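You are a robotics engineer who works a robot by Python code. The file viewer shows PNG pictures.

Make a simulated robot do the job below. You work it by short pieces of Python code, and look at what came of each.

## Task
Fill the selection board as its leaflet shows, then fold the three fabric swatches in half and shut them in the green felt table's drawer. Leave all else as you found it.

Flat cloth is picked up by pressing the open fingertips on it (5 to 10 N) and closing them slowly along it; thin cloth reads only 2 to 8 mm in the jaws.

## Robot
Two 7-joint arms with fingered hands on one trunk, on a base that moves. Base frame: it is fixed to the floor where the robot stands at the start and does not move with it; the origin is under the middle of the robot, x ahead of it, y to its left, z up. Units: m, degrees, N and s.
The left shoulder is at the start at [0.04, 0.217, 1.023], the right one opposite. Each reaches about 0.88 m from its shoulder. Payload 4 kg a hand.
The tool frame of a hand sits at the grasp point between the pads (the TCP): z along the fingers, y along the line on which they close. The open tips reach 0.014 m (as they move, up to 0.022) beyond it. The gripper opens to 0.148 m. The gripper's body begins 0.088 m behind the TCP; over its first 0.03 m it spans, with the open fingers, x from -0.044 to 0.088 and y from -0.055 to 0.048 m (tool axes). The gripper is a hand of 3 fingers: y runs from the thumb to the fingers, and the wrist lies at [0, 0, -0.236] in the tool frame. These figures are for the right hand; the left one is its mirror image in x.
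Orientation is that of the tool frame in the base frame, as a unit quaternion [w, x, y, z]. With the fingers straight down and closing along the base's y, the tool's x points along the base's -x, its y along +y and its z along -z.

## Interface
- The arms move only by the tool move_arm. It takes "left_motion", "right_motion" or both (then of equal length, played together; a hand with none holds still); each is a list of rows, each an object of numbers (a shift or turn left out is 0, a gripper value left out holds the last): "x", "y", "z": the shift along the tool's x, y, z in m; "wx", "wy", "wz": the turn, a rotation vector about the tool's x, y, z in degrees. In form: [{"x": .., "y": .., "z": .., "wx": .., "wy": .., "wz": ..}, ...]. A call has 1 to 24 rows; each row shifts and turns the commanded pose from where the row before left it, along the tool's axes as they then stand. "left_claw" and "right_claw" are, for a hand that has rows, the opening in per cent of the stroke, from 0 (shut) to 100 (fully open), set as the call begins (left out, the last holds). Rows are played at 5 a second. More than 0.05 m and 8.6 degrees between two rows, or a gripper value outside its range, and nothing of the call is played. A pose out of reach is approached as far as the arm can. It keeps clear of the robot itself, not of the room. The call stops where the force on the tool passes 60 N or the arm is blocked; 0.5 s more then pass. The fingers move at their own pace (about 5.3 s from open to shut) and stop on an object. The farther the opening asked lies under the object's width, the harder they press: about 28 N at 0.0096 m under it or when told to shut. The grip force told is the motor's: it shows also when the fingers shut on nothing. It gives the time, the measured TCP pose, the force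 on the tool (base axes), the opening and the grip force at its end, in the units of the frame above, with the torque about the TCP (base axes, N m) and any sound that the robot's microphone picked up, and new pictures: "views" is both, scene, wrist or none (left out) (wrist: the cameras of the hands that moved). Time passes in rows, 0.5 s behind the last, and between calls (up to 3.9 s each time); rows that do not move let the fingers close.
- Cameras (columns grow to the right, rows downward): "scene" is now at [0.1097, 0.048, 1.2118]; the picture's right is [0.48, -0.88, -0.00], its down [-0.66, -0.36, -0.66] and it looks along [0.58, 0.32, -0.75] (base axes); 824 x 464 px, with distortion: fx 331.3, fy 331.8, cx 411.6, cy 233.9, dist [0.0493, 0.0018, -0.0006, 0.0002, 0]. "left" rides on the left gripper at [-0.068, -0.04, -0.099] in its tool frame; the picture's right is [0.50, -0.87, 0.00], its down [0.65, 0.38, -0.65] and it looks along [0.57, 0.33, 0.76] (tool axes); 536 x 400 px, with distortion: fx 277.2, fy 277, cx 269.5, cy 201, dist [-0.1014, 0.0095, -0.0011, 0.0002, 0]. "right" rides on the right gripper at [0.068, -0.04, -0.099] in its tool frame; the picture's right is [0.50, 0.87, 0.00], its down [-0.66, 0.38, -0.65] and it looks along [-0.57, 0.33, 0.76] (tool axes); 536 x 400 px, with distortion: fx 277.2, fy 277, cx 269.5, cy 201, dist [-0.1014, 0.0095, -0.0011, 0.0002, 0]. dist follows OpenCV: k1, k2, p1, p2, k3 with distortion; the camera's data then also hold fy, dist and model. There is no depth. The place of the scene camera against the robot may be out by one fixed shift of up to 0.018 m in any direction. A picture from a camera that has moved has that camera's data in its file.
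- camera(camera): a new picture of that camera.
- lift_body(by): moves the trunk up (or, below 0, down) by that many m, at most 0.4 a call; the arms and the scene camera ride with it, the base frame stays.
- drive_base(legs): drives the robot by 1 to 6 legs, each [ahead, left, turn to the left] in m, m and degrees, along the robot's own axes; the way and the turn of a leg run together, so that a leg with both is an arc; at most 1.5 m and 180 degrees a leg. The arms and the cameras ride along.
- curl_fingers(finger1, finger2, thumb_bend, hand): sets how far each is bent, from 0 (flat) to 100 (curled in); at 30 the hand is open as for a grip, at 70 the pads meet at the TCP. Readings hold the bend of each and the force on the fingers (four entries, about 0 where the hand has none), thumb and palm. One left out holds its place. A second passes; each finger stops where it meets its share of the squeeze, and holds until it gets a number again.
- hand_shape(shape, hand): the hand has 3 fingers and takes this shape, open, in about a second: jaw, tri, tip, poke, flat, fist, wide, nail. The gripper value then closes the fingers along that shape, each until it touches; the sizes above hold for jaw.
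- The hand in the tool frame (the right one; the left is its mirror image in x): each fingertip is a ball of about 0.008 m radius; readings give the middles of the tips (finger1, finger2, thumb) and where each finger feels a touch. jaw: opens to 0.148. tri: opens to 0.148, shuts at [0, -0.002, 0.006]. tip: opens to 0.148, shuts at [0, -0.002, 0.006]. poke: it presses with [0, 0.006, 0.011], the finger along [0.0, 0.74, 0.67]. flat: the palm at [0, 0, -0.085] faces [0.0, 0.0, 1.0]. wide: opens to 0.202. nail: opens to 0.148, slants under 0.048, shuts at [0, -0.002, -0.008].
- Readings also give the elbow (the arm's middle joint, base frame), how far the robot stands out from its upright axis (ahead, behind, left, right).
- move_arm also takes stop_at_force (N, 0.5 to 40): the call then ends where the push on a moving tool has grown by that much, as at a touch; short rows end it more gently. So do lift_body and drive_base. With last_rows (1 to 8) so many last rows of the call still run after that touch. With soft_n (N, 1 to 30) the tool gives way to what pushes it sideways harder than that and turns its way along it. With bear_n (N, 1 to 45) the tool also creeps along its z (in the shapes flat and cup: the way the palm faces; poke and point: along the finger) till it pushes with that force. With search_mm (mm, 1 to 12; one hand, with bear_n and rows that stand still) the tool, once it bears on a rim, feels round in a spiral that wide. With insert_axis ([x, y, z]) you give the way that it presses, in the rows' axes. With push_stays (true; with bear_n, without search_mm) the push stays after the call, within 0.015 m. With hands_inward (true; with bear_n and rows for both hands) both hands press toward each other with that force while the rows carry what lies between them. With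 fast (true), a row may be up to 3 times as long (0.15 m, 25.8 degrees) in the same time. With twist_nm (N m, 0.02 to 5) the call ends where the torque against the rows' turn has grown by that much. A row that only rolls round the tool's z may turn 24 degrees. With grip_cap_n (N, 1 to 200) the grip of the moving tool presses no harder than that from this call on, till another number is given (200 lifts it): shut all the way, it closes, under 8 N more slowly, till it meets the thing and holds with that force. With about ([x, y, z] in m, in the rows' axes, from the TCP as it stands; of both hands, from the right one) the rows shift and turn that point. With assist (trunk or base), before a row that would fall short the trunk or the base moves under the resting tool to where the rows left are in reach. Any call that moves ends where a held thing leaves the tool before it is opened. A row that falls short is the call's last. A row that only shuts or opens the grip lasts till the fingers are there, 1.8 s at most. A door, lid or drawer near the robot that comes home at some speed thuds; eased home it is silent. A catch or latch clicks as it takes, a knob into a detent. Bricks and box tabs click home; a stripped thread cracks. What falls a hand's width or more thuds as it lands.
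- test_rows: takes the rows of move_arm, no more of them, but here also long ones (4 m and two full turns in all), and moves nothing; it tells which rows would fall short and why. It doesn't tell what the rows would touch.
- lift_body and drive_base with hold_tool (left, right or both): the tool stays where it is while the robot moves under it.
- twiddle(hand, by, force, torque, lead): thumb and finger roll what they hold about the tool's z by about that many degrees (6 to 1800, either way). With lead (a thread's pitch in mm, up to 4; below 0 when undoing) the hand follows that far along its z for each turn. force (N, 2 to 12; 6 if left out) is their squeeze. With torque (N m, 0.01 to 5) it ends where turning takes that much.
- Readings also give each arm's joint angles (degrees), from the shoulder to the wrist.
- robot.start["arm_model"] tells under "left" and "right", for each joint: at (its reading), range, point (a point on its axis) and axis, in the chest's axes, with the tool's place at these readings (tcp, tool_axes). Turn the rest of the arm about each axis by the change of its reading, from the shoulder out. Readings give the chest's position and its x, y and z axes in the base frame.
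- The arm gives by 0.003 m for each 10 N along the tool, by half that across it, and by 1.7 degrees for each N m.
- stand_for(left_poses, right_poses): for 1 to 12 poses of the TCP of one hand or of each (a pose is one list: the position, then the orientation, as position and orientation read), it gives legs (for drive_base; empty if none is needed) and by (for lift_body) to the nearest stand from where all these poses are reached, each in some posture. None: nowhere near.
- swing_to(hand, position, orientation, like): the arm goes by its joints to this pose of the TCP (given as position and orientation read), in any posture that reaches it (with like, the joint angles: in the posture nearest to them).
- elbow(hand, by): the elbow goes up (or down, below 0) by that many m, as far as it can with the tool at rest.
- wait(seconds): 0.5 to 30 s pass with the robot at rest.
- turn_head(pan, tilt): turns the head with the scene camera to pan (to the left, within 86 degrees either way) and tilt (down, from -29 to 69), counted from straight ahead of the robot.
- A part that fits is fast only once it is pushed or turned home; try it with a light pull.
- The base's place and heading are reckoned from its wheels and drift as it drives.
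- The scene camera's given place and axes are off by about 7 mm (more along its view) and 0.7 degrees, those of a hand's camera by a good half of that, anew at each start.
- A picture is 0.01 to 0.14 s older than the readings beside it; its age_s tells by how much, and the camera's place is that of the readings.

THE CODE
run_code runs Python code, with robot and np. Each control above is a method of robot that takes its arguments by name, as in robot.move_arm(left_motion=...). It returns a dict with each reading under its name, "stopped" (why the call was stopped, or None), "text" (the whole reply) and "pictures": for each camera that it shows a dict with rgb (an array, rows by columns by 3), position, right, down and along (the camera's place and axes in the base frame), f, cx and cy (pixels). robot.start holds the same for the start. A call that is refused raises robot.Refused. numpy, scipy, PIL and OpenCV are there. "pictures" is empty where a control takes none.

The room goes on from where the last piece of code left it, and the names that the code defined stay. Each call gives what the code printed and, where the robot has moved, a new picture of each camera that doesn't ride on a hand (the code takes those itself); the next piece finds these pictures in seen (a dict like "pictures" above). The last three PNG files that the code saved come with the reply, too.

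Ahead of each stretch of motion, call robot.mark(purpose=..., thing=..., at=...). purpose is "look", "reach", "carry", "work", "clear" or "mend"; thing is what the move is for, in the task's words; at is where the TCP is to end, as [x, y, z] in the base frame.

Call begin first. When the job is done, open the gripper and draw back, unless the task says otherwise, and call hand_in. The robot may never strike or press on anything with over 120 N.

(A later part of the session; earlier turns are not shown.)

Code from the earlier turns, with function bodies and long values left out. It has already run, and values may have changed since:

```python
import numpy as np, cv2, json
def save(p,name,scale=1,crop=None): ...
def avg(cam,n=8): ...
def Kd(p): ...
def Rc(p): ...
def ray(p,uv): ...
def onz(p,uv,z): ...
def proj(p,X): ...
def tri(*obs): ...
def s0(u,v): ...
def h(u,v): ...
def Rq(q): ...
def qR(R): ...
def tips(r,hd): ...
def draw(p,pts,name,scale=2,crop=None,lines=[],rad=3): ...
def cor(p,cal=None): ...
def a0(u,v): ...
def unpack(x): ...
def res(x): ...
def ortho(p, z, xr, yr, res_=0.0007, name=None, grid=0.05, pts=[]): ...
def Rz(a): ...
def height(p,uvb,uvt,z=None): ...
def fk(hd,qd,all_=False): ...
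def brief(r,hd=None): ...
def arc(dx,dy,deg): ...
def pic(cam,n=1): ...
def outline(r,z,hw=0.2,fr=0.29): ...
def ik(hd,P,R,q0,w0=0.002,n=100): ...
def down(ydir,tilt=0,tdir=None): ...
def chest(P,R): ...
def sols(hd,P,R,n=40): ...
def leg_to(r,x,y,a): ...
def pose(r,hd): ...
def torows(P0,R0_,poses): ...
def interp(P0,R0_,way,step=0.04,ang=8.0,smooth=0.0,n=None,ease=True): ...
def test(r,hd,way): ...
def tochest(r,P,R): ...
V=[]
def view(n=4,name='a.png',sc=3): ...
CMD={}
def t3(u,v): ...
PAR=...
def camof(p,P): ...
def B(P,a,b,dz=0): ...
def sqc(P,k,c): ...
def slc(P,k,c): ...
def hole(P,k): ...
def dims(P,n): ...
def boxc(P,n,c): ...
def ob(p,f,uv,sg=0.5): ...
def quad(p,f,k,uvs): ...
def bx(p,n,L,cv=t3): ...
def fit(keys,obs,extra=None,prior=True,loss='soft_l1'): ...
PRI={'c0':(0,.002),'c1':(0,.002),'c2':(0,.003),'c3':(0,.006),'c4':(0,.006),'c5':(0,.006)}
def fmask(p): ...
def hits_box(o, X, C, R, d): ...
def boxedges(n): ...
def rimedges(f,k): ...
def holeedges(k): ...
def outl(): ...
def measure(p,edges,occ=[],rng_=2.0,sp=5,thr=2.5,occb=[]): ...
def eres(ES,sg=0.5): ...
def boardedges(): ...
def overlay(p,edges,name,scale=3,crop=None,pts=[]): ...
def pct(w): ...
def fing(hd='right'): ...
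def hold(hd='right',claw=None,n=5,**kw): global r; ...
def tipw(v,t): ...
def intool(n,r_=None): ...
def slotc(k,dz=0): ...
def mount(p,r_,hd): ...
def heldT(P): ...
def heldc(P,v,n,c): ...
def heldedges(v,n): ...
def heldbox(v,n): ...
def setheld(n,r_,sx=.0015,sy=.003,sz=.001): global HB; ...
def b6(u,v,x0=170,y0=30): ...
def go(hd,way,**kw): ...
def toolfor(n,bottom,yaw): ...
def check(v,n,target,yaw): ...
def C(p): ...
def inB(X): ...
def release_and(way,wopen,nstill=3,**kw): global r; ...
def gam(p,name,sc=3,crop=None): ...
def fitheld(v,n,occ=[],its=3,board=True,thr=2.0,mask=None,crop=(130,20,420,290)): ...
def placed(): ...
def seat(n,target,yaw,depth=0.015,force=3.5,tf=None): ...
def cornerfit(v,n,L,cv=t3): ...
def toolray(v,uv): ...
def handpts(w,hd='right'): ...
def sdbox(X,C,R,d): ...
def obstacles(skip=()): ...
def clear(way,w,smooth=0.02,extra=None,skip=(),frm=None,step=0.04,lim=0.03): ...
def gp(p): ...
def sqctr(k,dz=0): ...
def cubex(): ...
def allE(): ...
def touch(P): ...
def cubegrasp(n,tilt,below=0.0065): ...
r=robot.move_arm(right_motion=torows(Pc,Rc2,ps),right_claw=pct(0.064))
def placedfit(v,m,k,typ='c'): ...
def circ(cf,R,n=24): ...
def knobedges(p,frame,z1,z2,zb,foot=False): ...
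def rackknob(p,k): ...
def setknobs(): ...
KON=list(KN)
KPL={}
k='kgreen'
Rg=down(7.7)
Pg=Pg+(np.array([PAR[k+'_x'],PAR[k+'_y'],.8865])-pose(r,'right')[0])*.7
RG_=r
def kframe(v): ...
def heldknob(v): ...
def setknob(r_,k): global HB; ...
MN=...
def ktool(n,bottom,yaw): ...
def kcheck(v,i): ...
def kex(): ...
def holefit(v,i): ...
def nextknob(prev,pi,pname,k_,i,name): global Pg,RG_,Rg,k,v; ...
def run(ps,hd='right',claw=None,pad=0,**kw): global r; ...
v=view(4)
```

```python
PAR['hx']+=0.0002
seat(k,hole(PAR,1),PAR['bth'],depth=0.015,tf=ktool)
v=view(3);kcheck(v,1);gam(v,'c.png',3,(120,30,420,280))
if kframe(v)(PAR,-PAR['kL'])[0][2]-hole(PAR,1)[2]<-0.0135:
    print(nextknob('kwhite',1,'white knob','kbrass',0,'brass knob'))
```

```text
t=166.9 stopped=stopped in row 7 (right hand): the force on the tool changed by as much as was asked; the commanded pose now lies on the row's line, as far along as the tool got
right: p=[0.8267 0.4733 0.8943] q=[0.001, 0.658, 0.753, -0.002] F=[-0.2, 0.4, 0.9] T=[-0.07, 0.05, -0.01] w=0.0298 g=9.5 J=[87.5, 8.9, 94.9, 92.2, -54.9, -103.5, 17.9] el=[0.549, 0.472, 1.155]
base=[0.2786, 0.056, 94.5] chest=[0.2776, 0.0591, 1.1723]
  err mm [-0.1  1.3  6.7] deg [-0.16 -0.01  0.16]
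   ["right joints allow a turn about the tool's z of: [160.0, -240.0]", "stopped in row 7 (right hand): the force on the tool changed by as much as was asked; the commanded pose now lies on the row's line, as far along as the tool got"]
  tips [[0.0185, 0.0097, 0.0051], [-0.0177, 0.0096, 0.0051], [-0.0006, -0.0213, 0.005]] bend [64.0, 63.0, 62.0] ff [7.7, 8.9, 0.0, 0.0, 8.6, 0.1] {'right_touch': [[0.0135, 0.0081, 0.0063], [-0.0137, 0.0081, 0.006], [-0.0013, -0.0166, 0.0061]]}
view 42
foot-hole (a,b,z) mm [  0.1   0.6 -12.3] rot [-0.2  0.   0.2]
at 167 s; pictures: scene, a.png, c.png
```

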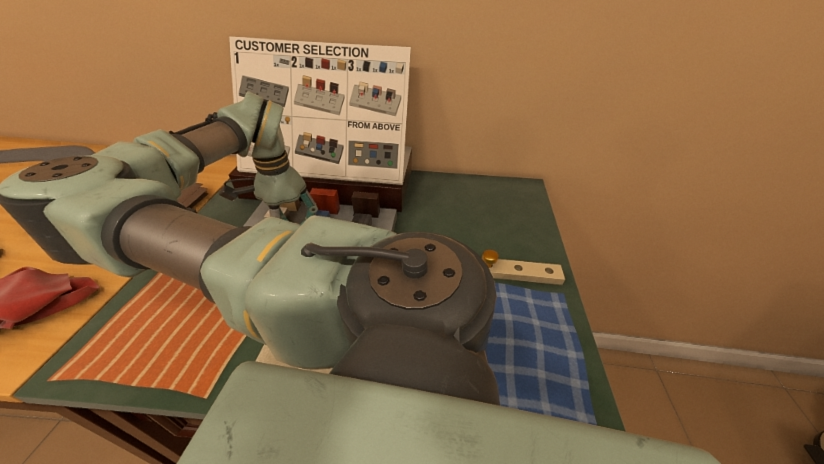

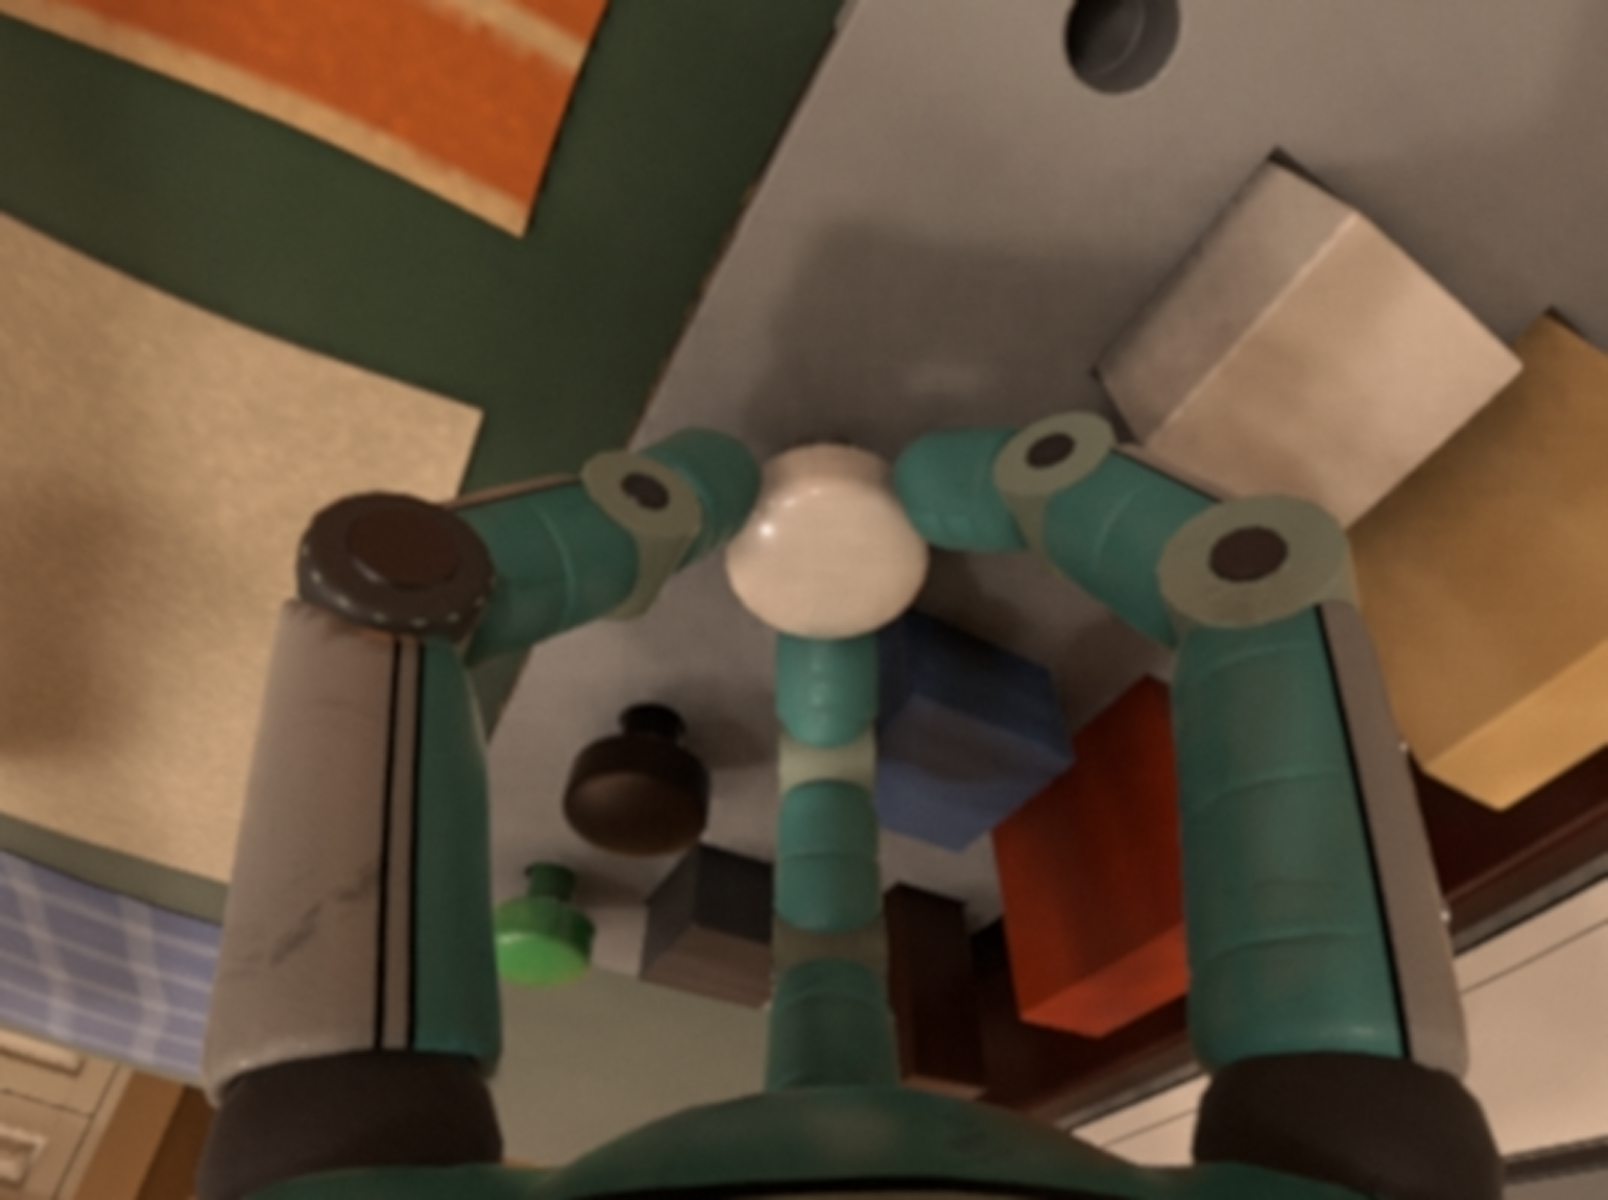

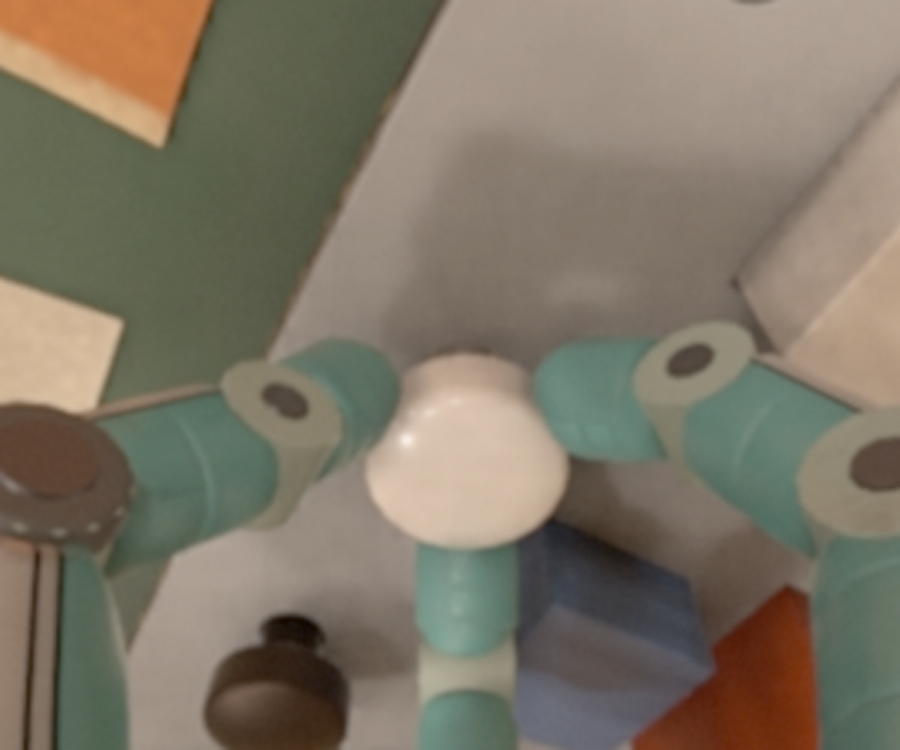

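```python
print(nextknob('kwhite',1,'white knob','kbrass',0,'brass knob'))
def boardknob(p,i):
    PAR.update(qa=0.,qb=0.,qz=0.0253);PRI.update(qa=(0,.0008),qb=(0,.0008))
    f=lambda:knobedges(p,lambda P,z:(B(P,P['ha']+P['qa'],(1.5-i)*P['hp']+P['qb'],z),np.eye(3)),lambda P:P['qz']-.0108,lambda P:P['qz'],lambda P:.001)
    for it in range(2):
        E=measure(gp(p),f(),rng_=3.5-1.5*it,thr=1.5);fit(['qa','qb','qz'],[],eres(E),loss='cauchy')
    return [(lambda P,a=a(PAR):a,lambda P,b=b(PAR):b) for a,b in f()]
ed=boardknob(v,1)+boardknob(v,2)+boardknob(v,3)
overlay(gp(v),ed,'c.png',6,(130,190,300,390))
```

```text
clearance mm {'board': (np.float64(13.5), 0, 0), 'blue': (np.float64(3.6), 0, 10), 'white': (np.float64(5.7), 0, 1), 'kblack': (np.float64(23.9), 0, 12), 'kwhite': (np.float64(7.6), 10, 0)}
clearance mm {'blue': (np.float64(25.3), 0, 9), 'white': (np.float64(29.3), 0, 0), 'kbrass': (np.float64(9.4), 58, 0), 'kgreen': (np.float64(19.2), 26, 0), 'kblack': (np.float64(20.6), 15, 0), 'kwhite': (np.float64(18.5), 1, 0), 'rack': (np.float64(15.7), 59, 0)}
every row is in reach
right fingertips at the last pose, as now bent (base frame): [[0.869, 0.063, 0.881], [0.874, 0.028, 0.881], [0.841, 0.041, 0.881]]
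5 rows
t=169.2 stopped=None
right: p=[0.8268 0.4722 0.9262] q=[0.001, 0.659, 0.752, -0.001] F=[-0.4, -0.5, -0.3] T=[0.08, -0.05, -0.02] w=0.049 g=0.1 J=[90.8, 8.8, 92.6, 92.8, -57.2, -105.7, 18.6] el=[0.549, 0.473, 1.177]
base=[0.2786, 0.056, 94.5] chest=[0.2773, 0.0589, 1.1724]
  err mm [ 0.1 -0.7 -0.1] deg [-0.08 -0.09  0.  ]
t=172.4 stopped=None
right: p=[0.863  0.0444 0.887 ] q=[0.0, 0.658, 0.753, -0.001] F=[-0.6, -0.2, 0.2] T=[0.03, -0.09, 0.0] w=0.0519 g=0.0 J=[72.7, 54.8, 105.7, 119.9, -42.7, -114.9, -50.8] el=[0.791, 0.311, 1.111]
base=[0.2786, 0.056, 94.5] chest=[0.2785, 0.0577, 1.1731]
  err mm [ 0.8 -0.3  0.8] deg [-0.09  0.08  0.  ]
   ["right joints allow a turn about the tool's z of: [240.0, -160.0]"]
view 43
cost 17.6 n 31
kbrass_x=0.8620(0.0001), kbrass_y=0.0450(0.0001)
cost 16.7 n 30
kbrass_x=0.8620(0.0001), kbrass_y=0.0450(0.0001)
off [-0.0009  0.0004 -0.0006]
t=174.9 stopped=None
right: p=[0.8623 0.0448 0.8869] q=[0.0, 0.659, 0.752, -0.001] F=[-0.2, -0.3, -0.1] T=[0.04, -0.06, -0.01] w=0.0287 g=9.5 J=[72.7, 54.6, 105.6, 120.1, -42.7, -114.9, -50.8] el=[0.791, 0.312, 1.11]
base=[0.2786, 0.056, 94.5] chest=[0.2786, 0.0574, 1.1731]
  err mm [ 0.7 -0.2  1.1] deg [-0.09  0.08 -0.16]
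   ["right joints allow a turn about the tool's z of: [240.0, -160.0]"]
  tips [[0.0185, 0.0113, 0.0043], [-0.0193, 0.0115, 0.0052], [0.001, -0.021, 0.0046]] bend [63.0, 63.0, 62.0] ff [7.7, 8.0, 0.1, 0.1, 7.8, 0.0] {'right_touch': [[0.0125, 0.0077, 0.0073], [-0.0142, 0.0077, 0.0055], [-0.0006, -0.0151, 0.0066]]}
held [ 0.0001 -0.0002  0.0005]
clearance mm {'board': (np.float64(7.5), 59, 35), 'white': (np.float64(18.6), 59, 9), 'kgreen': (np.float64(15.7), 31, 35), 'kblack': (np.float64(16.7), 39, 35), 'kwhite': (np.float64(17.6), 47, 35)}
every row is in reach
right fingertips at the last pose, as now bent (base frame): [[0.82, 0.571, 0.91], [0.826, 0.535, 0.91], [0.792, 0.549, 0.91]]
t=179.4 stopped=None
right: p=[0.8153 0.551  0.9147] q=[0.001, 0.659, 0.752, -0.002] F=[0.0, 0.7, -0.4] T=[-0.12, 0.0, 0.0] w=0.0291 g=10.3 J=[89.7, 8.6, 93.7, 76.7, -57.6, -104.7, 34.5] el=[0.547, 0.473, 1.17]
base=[0.2786, 0.056, 94.5] chest=[0.2779, 0.0595, 1.1737]
  tips [[0.0181, 0.0112, 0.0049], [-0.0193, 0.0115, 0.0052], [0.0, -0.0202, 0.0052]] bend [63.0, 63.0, 62.0] ff [8.1, 8.5, 0.0, 0.0, 8.3, 0.0] {'right_touch': [[0.0133, 0.0083, 0.0057], [-0.0141, 0.008, 0.0059], [-0.0005, -0.0161, 0.0069]]}
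view 44
cost 13.6 n 46
bx=0.8808(0.0002), by=0.4401(0.0001)
foot-hole (a,b,z) mm [-0.1 -1.2  7.1] rot [-0.2  0.   0. ]
True
cost 8.4 n 35
qa=0.0000(0.0002), qb=0.0004(0.0009), qz=0.0265(0.0008)
cost 7.9 n 35
qa=0.0000(0.0003), qb=0.0007(0.0012), qz=0.0268(0.0011)
cost 12.4 n 31
qa=0.0020(0.0007), qb=-0.0115(0.0031), qz=0.0193(0.0018)
cost 10.0 n 30
qa=0.0017(0.0007), qb=-0.0101(0.0033), qz=0.0201(0.0020)
cost 6.3 n 18
qa=-0.0002(0.0003), qb=-0.0001(0.0008), qz=0.0262(0.0007)
cost 4.1 n 18
qa=-0.0002(0.0003), qb=-0.0001(0.0008), qz=0.0262(0.0006)
at 179 s; pictures: scene, b.png, a.png, c.png
```

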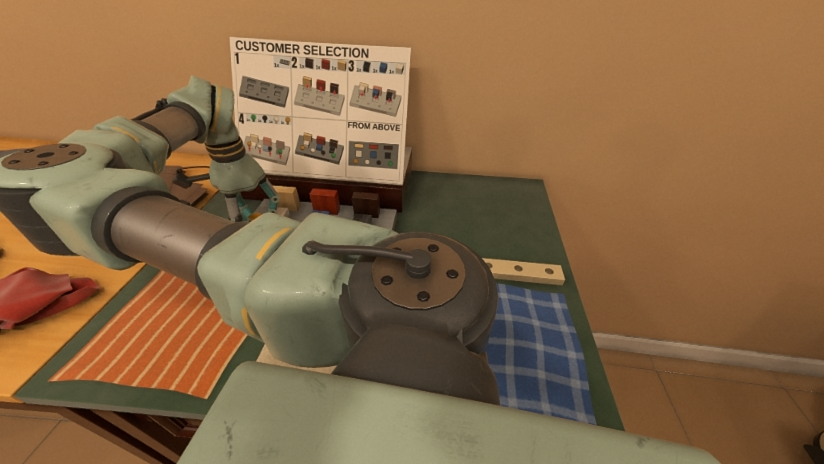

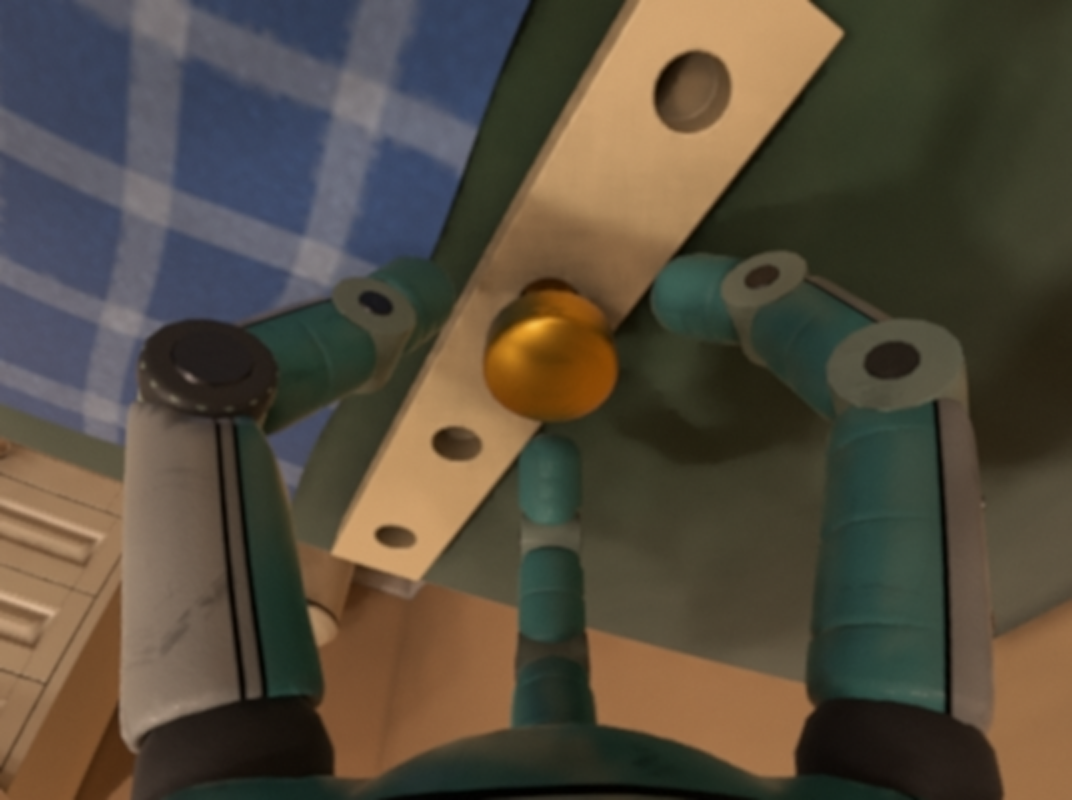

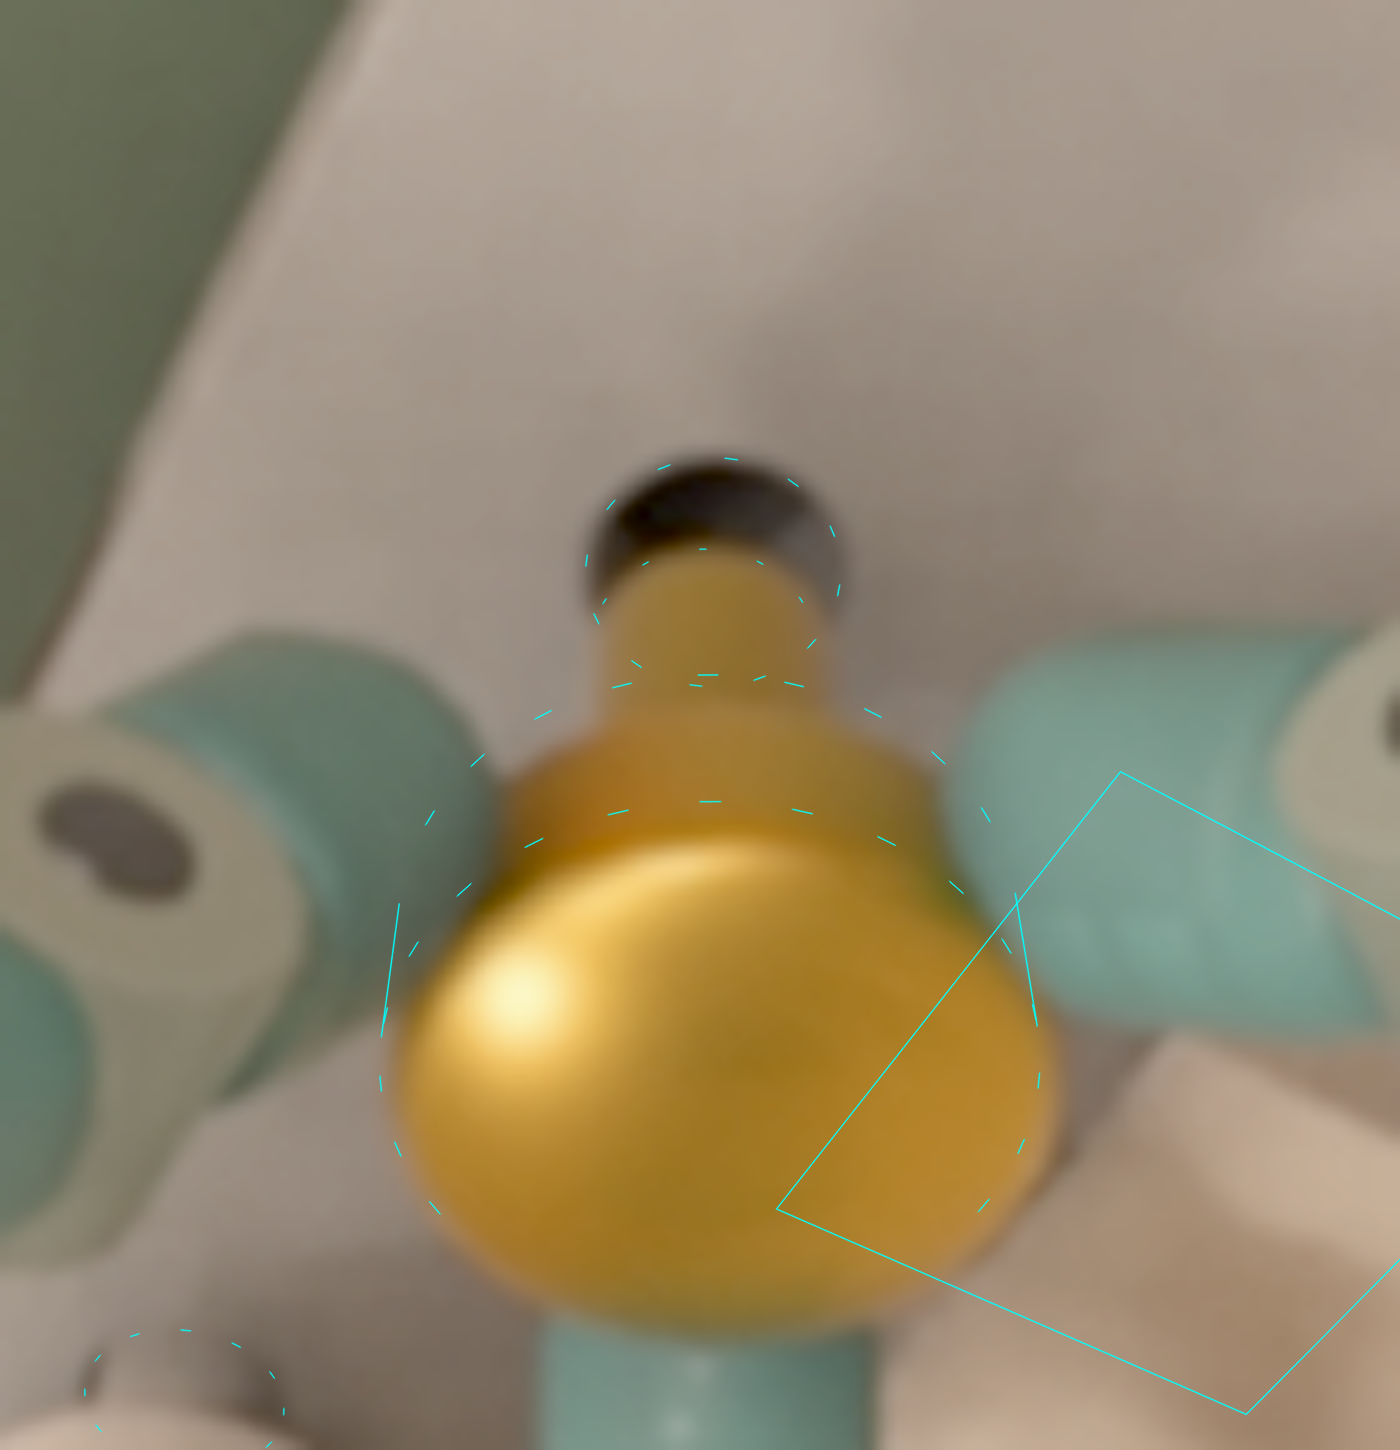

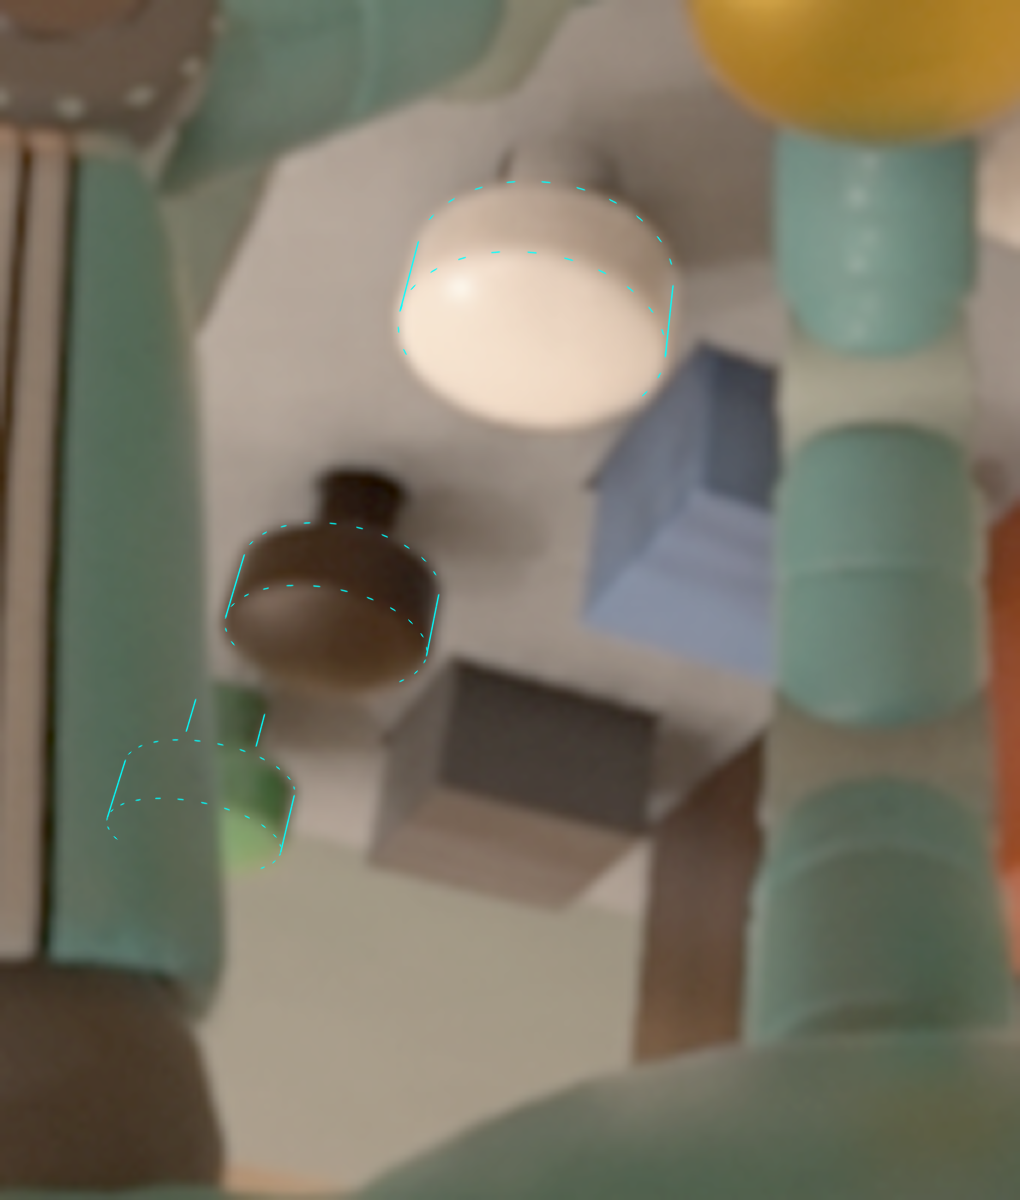

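```python
PAR['hx']+=0.0005;PAR['hy']+=0.0002
seat(k,hole(PAR,0),PAR['bth'],depth=0.015,tf=ktool)
v=view(3,'a.png',2);kcheck(v,0)
```

```text
t=181.5 stopped=stopped in row 7 (right hand): the force on the tool changed by as much as was asked; the commanded pose now lies on the row's line, as far along as the tool got
right: p=[0.8149 0.552  0.8928] q=[0.001, 0.658, 0.753, -0.002] F=[-0.3, -0.3, 0.6] T=[0.08, 0.0, 0.0] w=0.0295 g=10.4 J=[87.3, 8.7, 94.8, 76.1, -56.3, -102.9, 34.0] el=[0.5481, 0.472, 1.155]
base=[0.2786, 0.056, 94.5] chest=[0.2775, 0.0593, 1.1737]
  err mm [-0.1 -0.2  4.2] deg [-0.16 -0.01  0.16]
   ["right joints allow a turn about the tool's z of: [140.0, -260.0]", "stopped in row 7 (right hand): the force on the tool changed by as much as was asked; the commanded pose now lies on the row's line, as far along as the tool got"]
  tips [[0.0181, 0.0112, 0.0049], [-0.0188, 0.0112, 0.0052], [0.0, -0.0202, 0.0052]] bend [63.0, 63.0, 62.0] ff [8.5, 9.0, 0.0, 0.0, 8.9, 0.1] {'right_touch': [[0.0135, 0.0086, 0.0053], [-0.0139, 0.008, 0.0042], [-0.0008, -0.0143, 0.0062]]}
view 45
foot-hole (a,b,z) mm [ -0.1   0.3 -14.8] rot [-0.2  0.   0.2]
at 181 s; pictures: scene, a.png
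```

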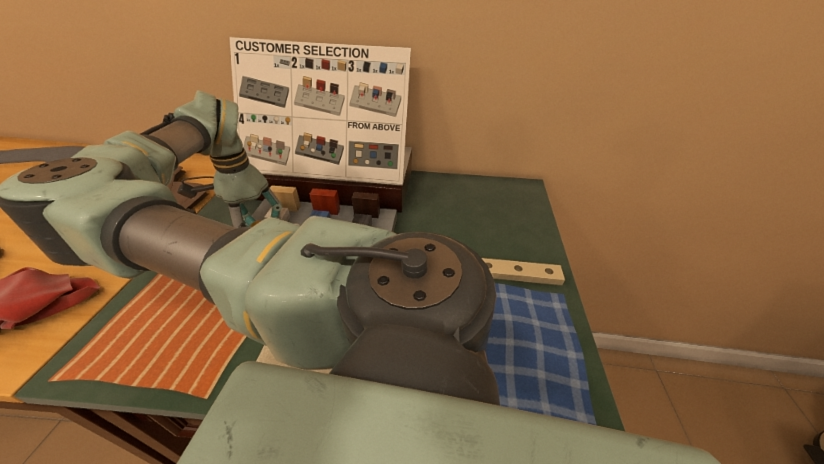

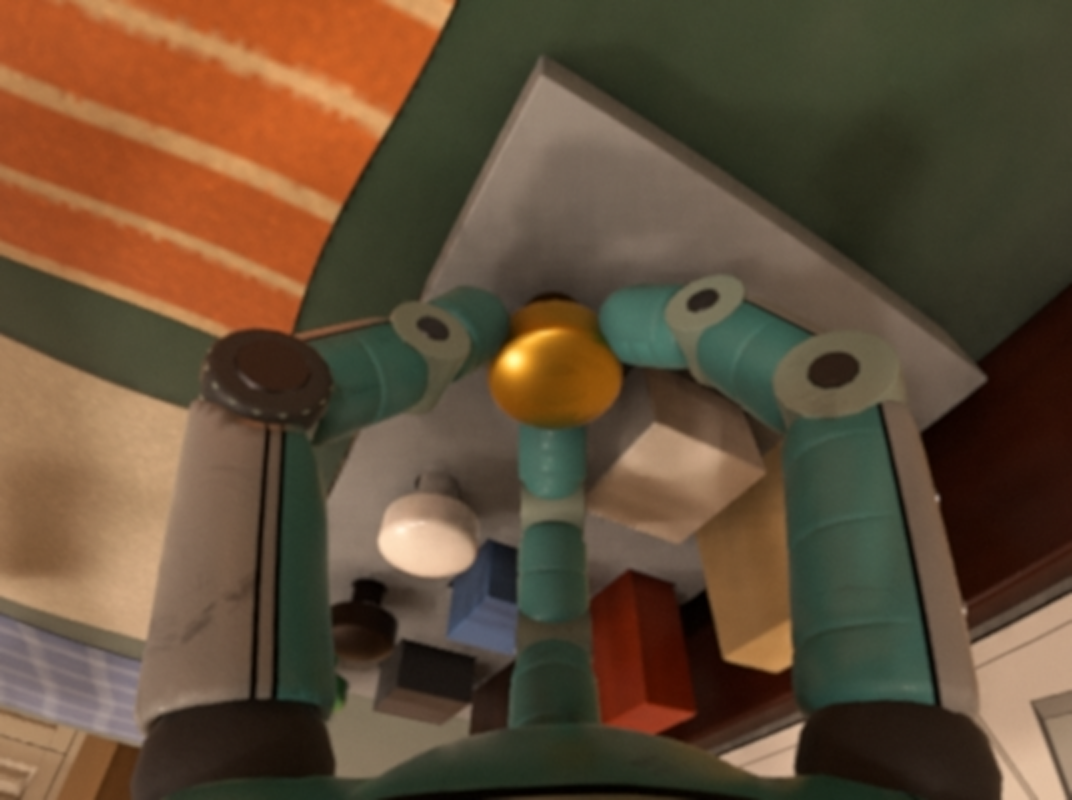

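```python
KPL['kbrass']=0;setknobs()
Pm,Rm=pose(r,'right');CMD['right']=(Pm+(CMD['right'][0]-Pm)*.3,CMD['right'][1]);Pc,Rc2=CMD['right']
way=[(Pc+[0,0,0.035],Rc2),(Pc+[-0.04,-0.005,0.10],Rc2)]
clear(way,0.05)
robot.mark(purpose="clear",thing="brass knob",at=way[-1][0].tolist())
release_and(way,0.052,nstill=3,step=0.025,smooth=0.01)
v=view(6,'b.png',3);v['mask']=V[4]['mask'];boardknob(v,0)
for uv in [(765,636),(1165,800),(0,845)]: print('room',onz(C(V[3]),t3(*uv),0))
robot.mark(purpose="reach",thing="fabric swatches",at=[0.46,-0.31,0.99])
lg=leg_to(r,-0.05,0.197,7.7);print(lg)
r=robot.drive_base(legs=[lg]);brief(r);CMD.clear()
robot.mark(purpose="look",thing="fabric swatches and drawer",at=r['right_position'])
r=robot.turn_head(pan=0,tilt=50);r_=r
S6=pic('scene',6);save(S6,'a.png',2)
```

```text
clearance mm {'board': (np.float64(13.3), 0, 0), 'white': (np.float64(4.3), 0, 10), 'kwhite': (np.float64(23.5), 0, 12), 'kbrass': (np.float64(7.4), 3, 0)}
9 rows
t=184.6 stopped=None
right: p=[0.7741 0.5468 0.9933] q=[0.001, 0.659, 0.752, -0.001] F=[-0.1, 0.3, -0.9] T=[-0.05, -0.03, -0.03] w=0.0528 g=0.0 J=[97.8, 1.8, 89.9, 84.5, -61.9, -110.4, 36.2] el=[0.505, 0.474, 1.224]
base=[0.2786, 0.056, 94.5] chest=[0.277, 0.0592, 1.1737]
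  err mm [-0.8 -0.3  0.5] deg [-0.08 -0.09  0.  ]
view 46
cost 11.1 n 30
qa=0.0023(0.0009), qb=-0.0020(0.0007), qz=0.0221(0.0025)
cost 9.1 n 29
qa=0.0026(0.0009), qb=-0.0022(0.0007), qz=0.0214(0.0024)
room [ 0.7311 -0.9346  0.    ]
room [ 1.498  -1.5658  0.    ]
room [-1.5338 -1.3897  0.    ]
[-0.10651377812093371, 0.379540936148376, -86.8]
t=188.6 stopped=None
left: p=[0.3764 0.6594 1.0912] q=[-0.003, -0.044, 0.999, -0.001] F=[-0.2, 0.1, -0.7] T=[-0.02, 0.0, 0.01] w=0.1478 g=0.1 J=[107.9, 65.8, -85.6, 95.3, -135.6, 141.8, -113.9] el=[0.126, 0.747, 1.231]
right: p=[ 0.4653 -0.2973  0.9932] q=[-0.001, 0.997, 0.072, -0.001] F=[0.1, 0.0, -0.6] T=[0.0, 0.01, -0.01] w=0.0528 g=0.1 J=[97.8, 1.9, 90.0, 84.4, -61.9, -110.4, 36.2] el=[0.389, -0.029, 1.224]
base=[-0.0318, 0.1938, 5.0] chest=[-0.0281, 0.1948, 1.1737]
at 191 s; pictures: scene, b.png, a.png
```

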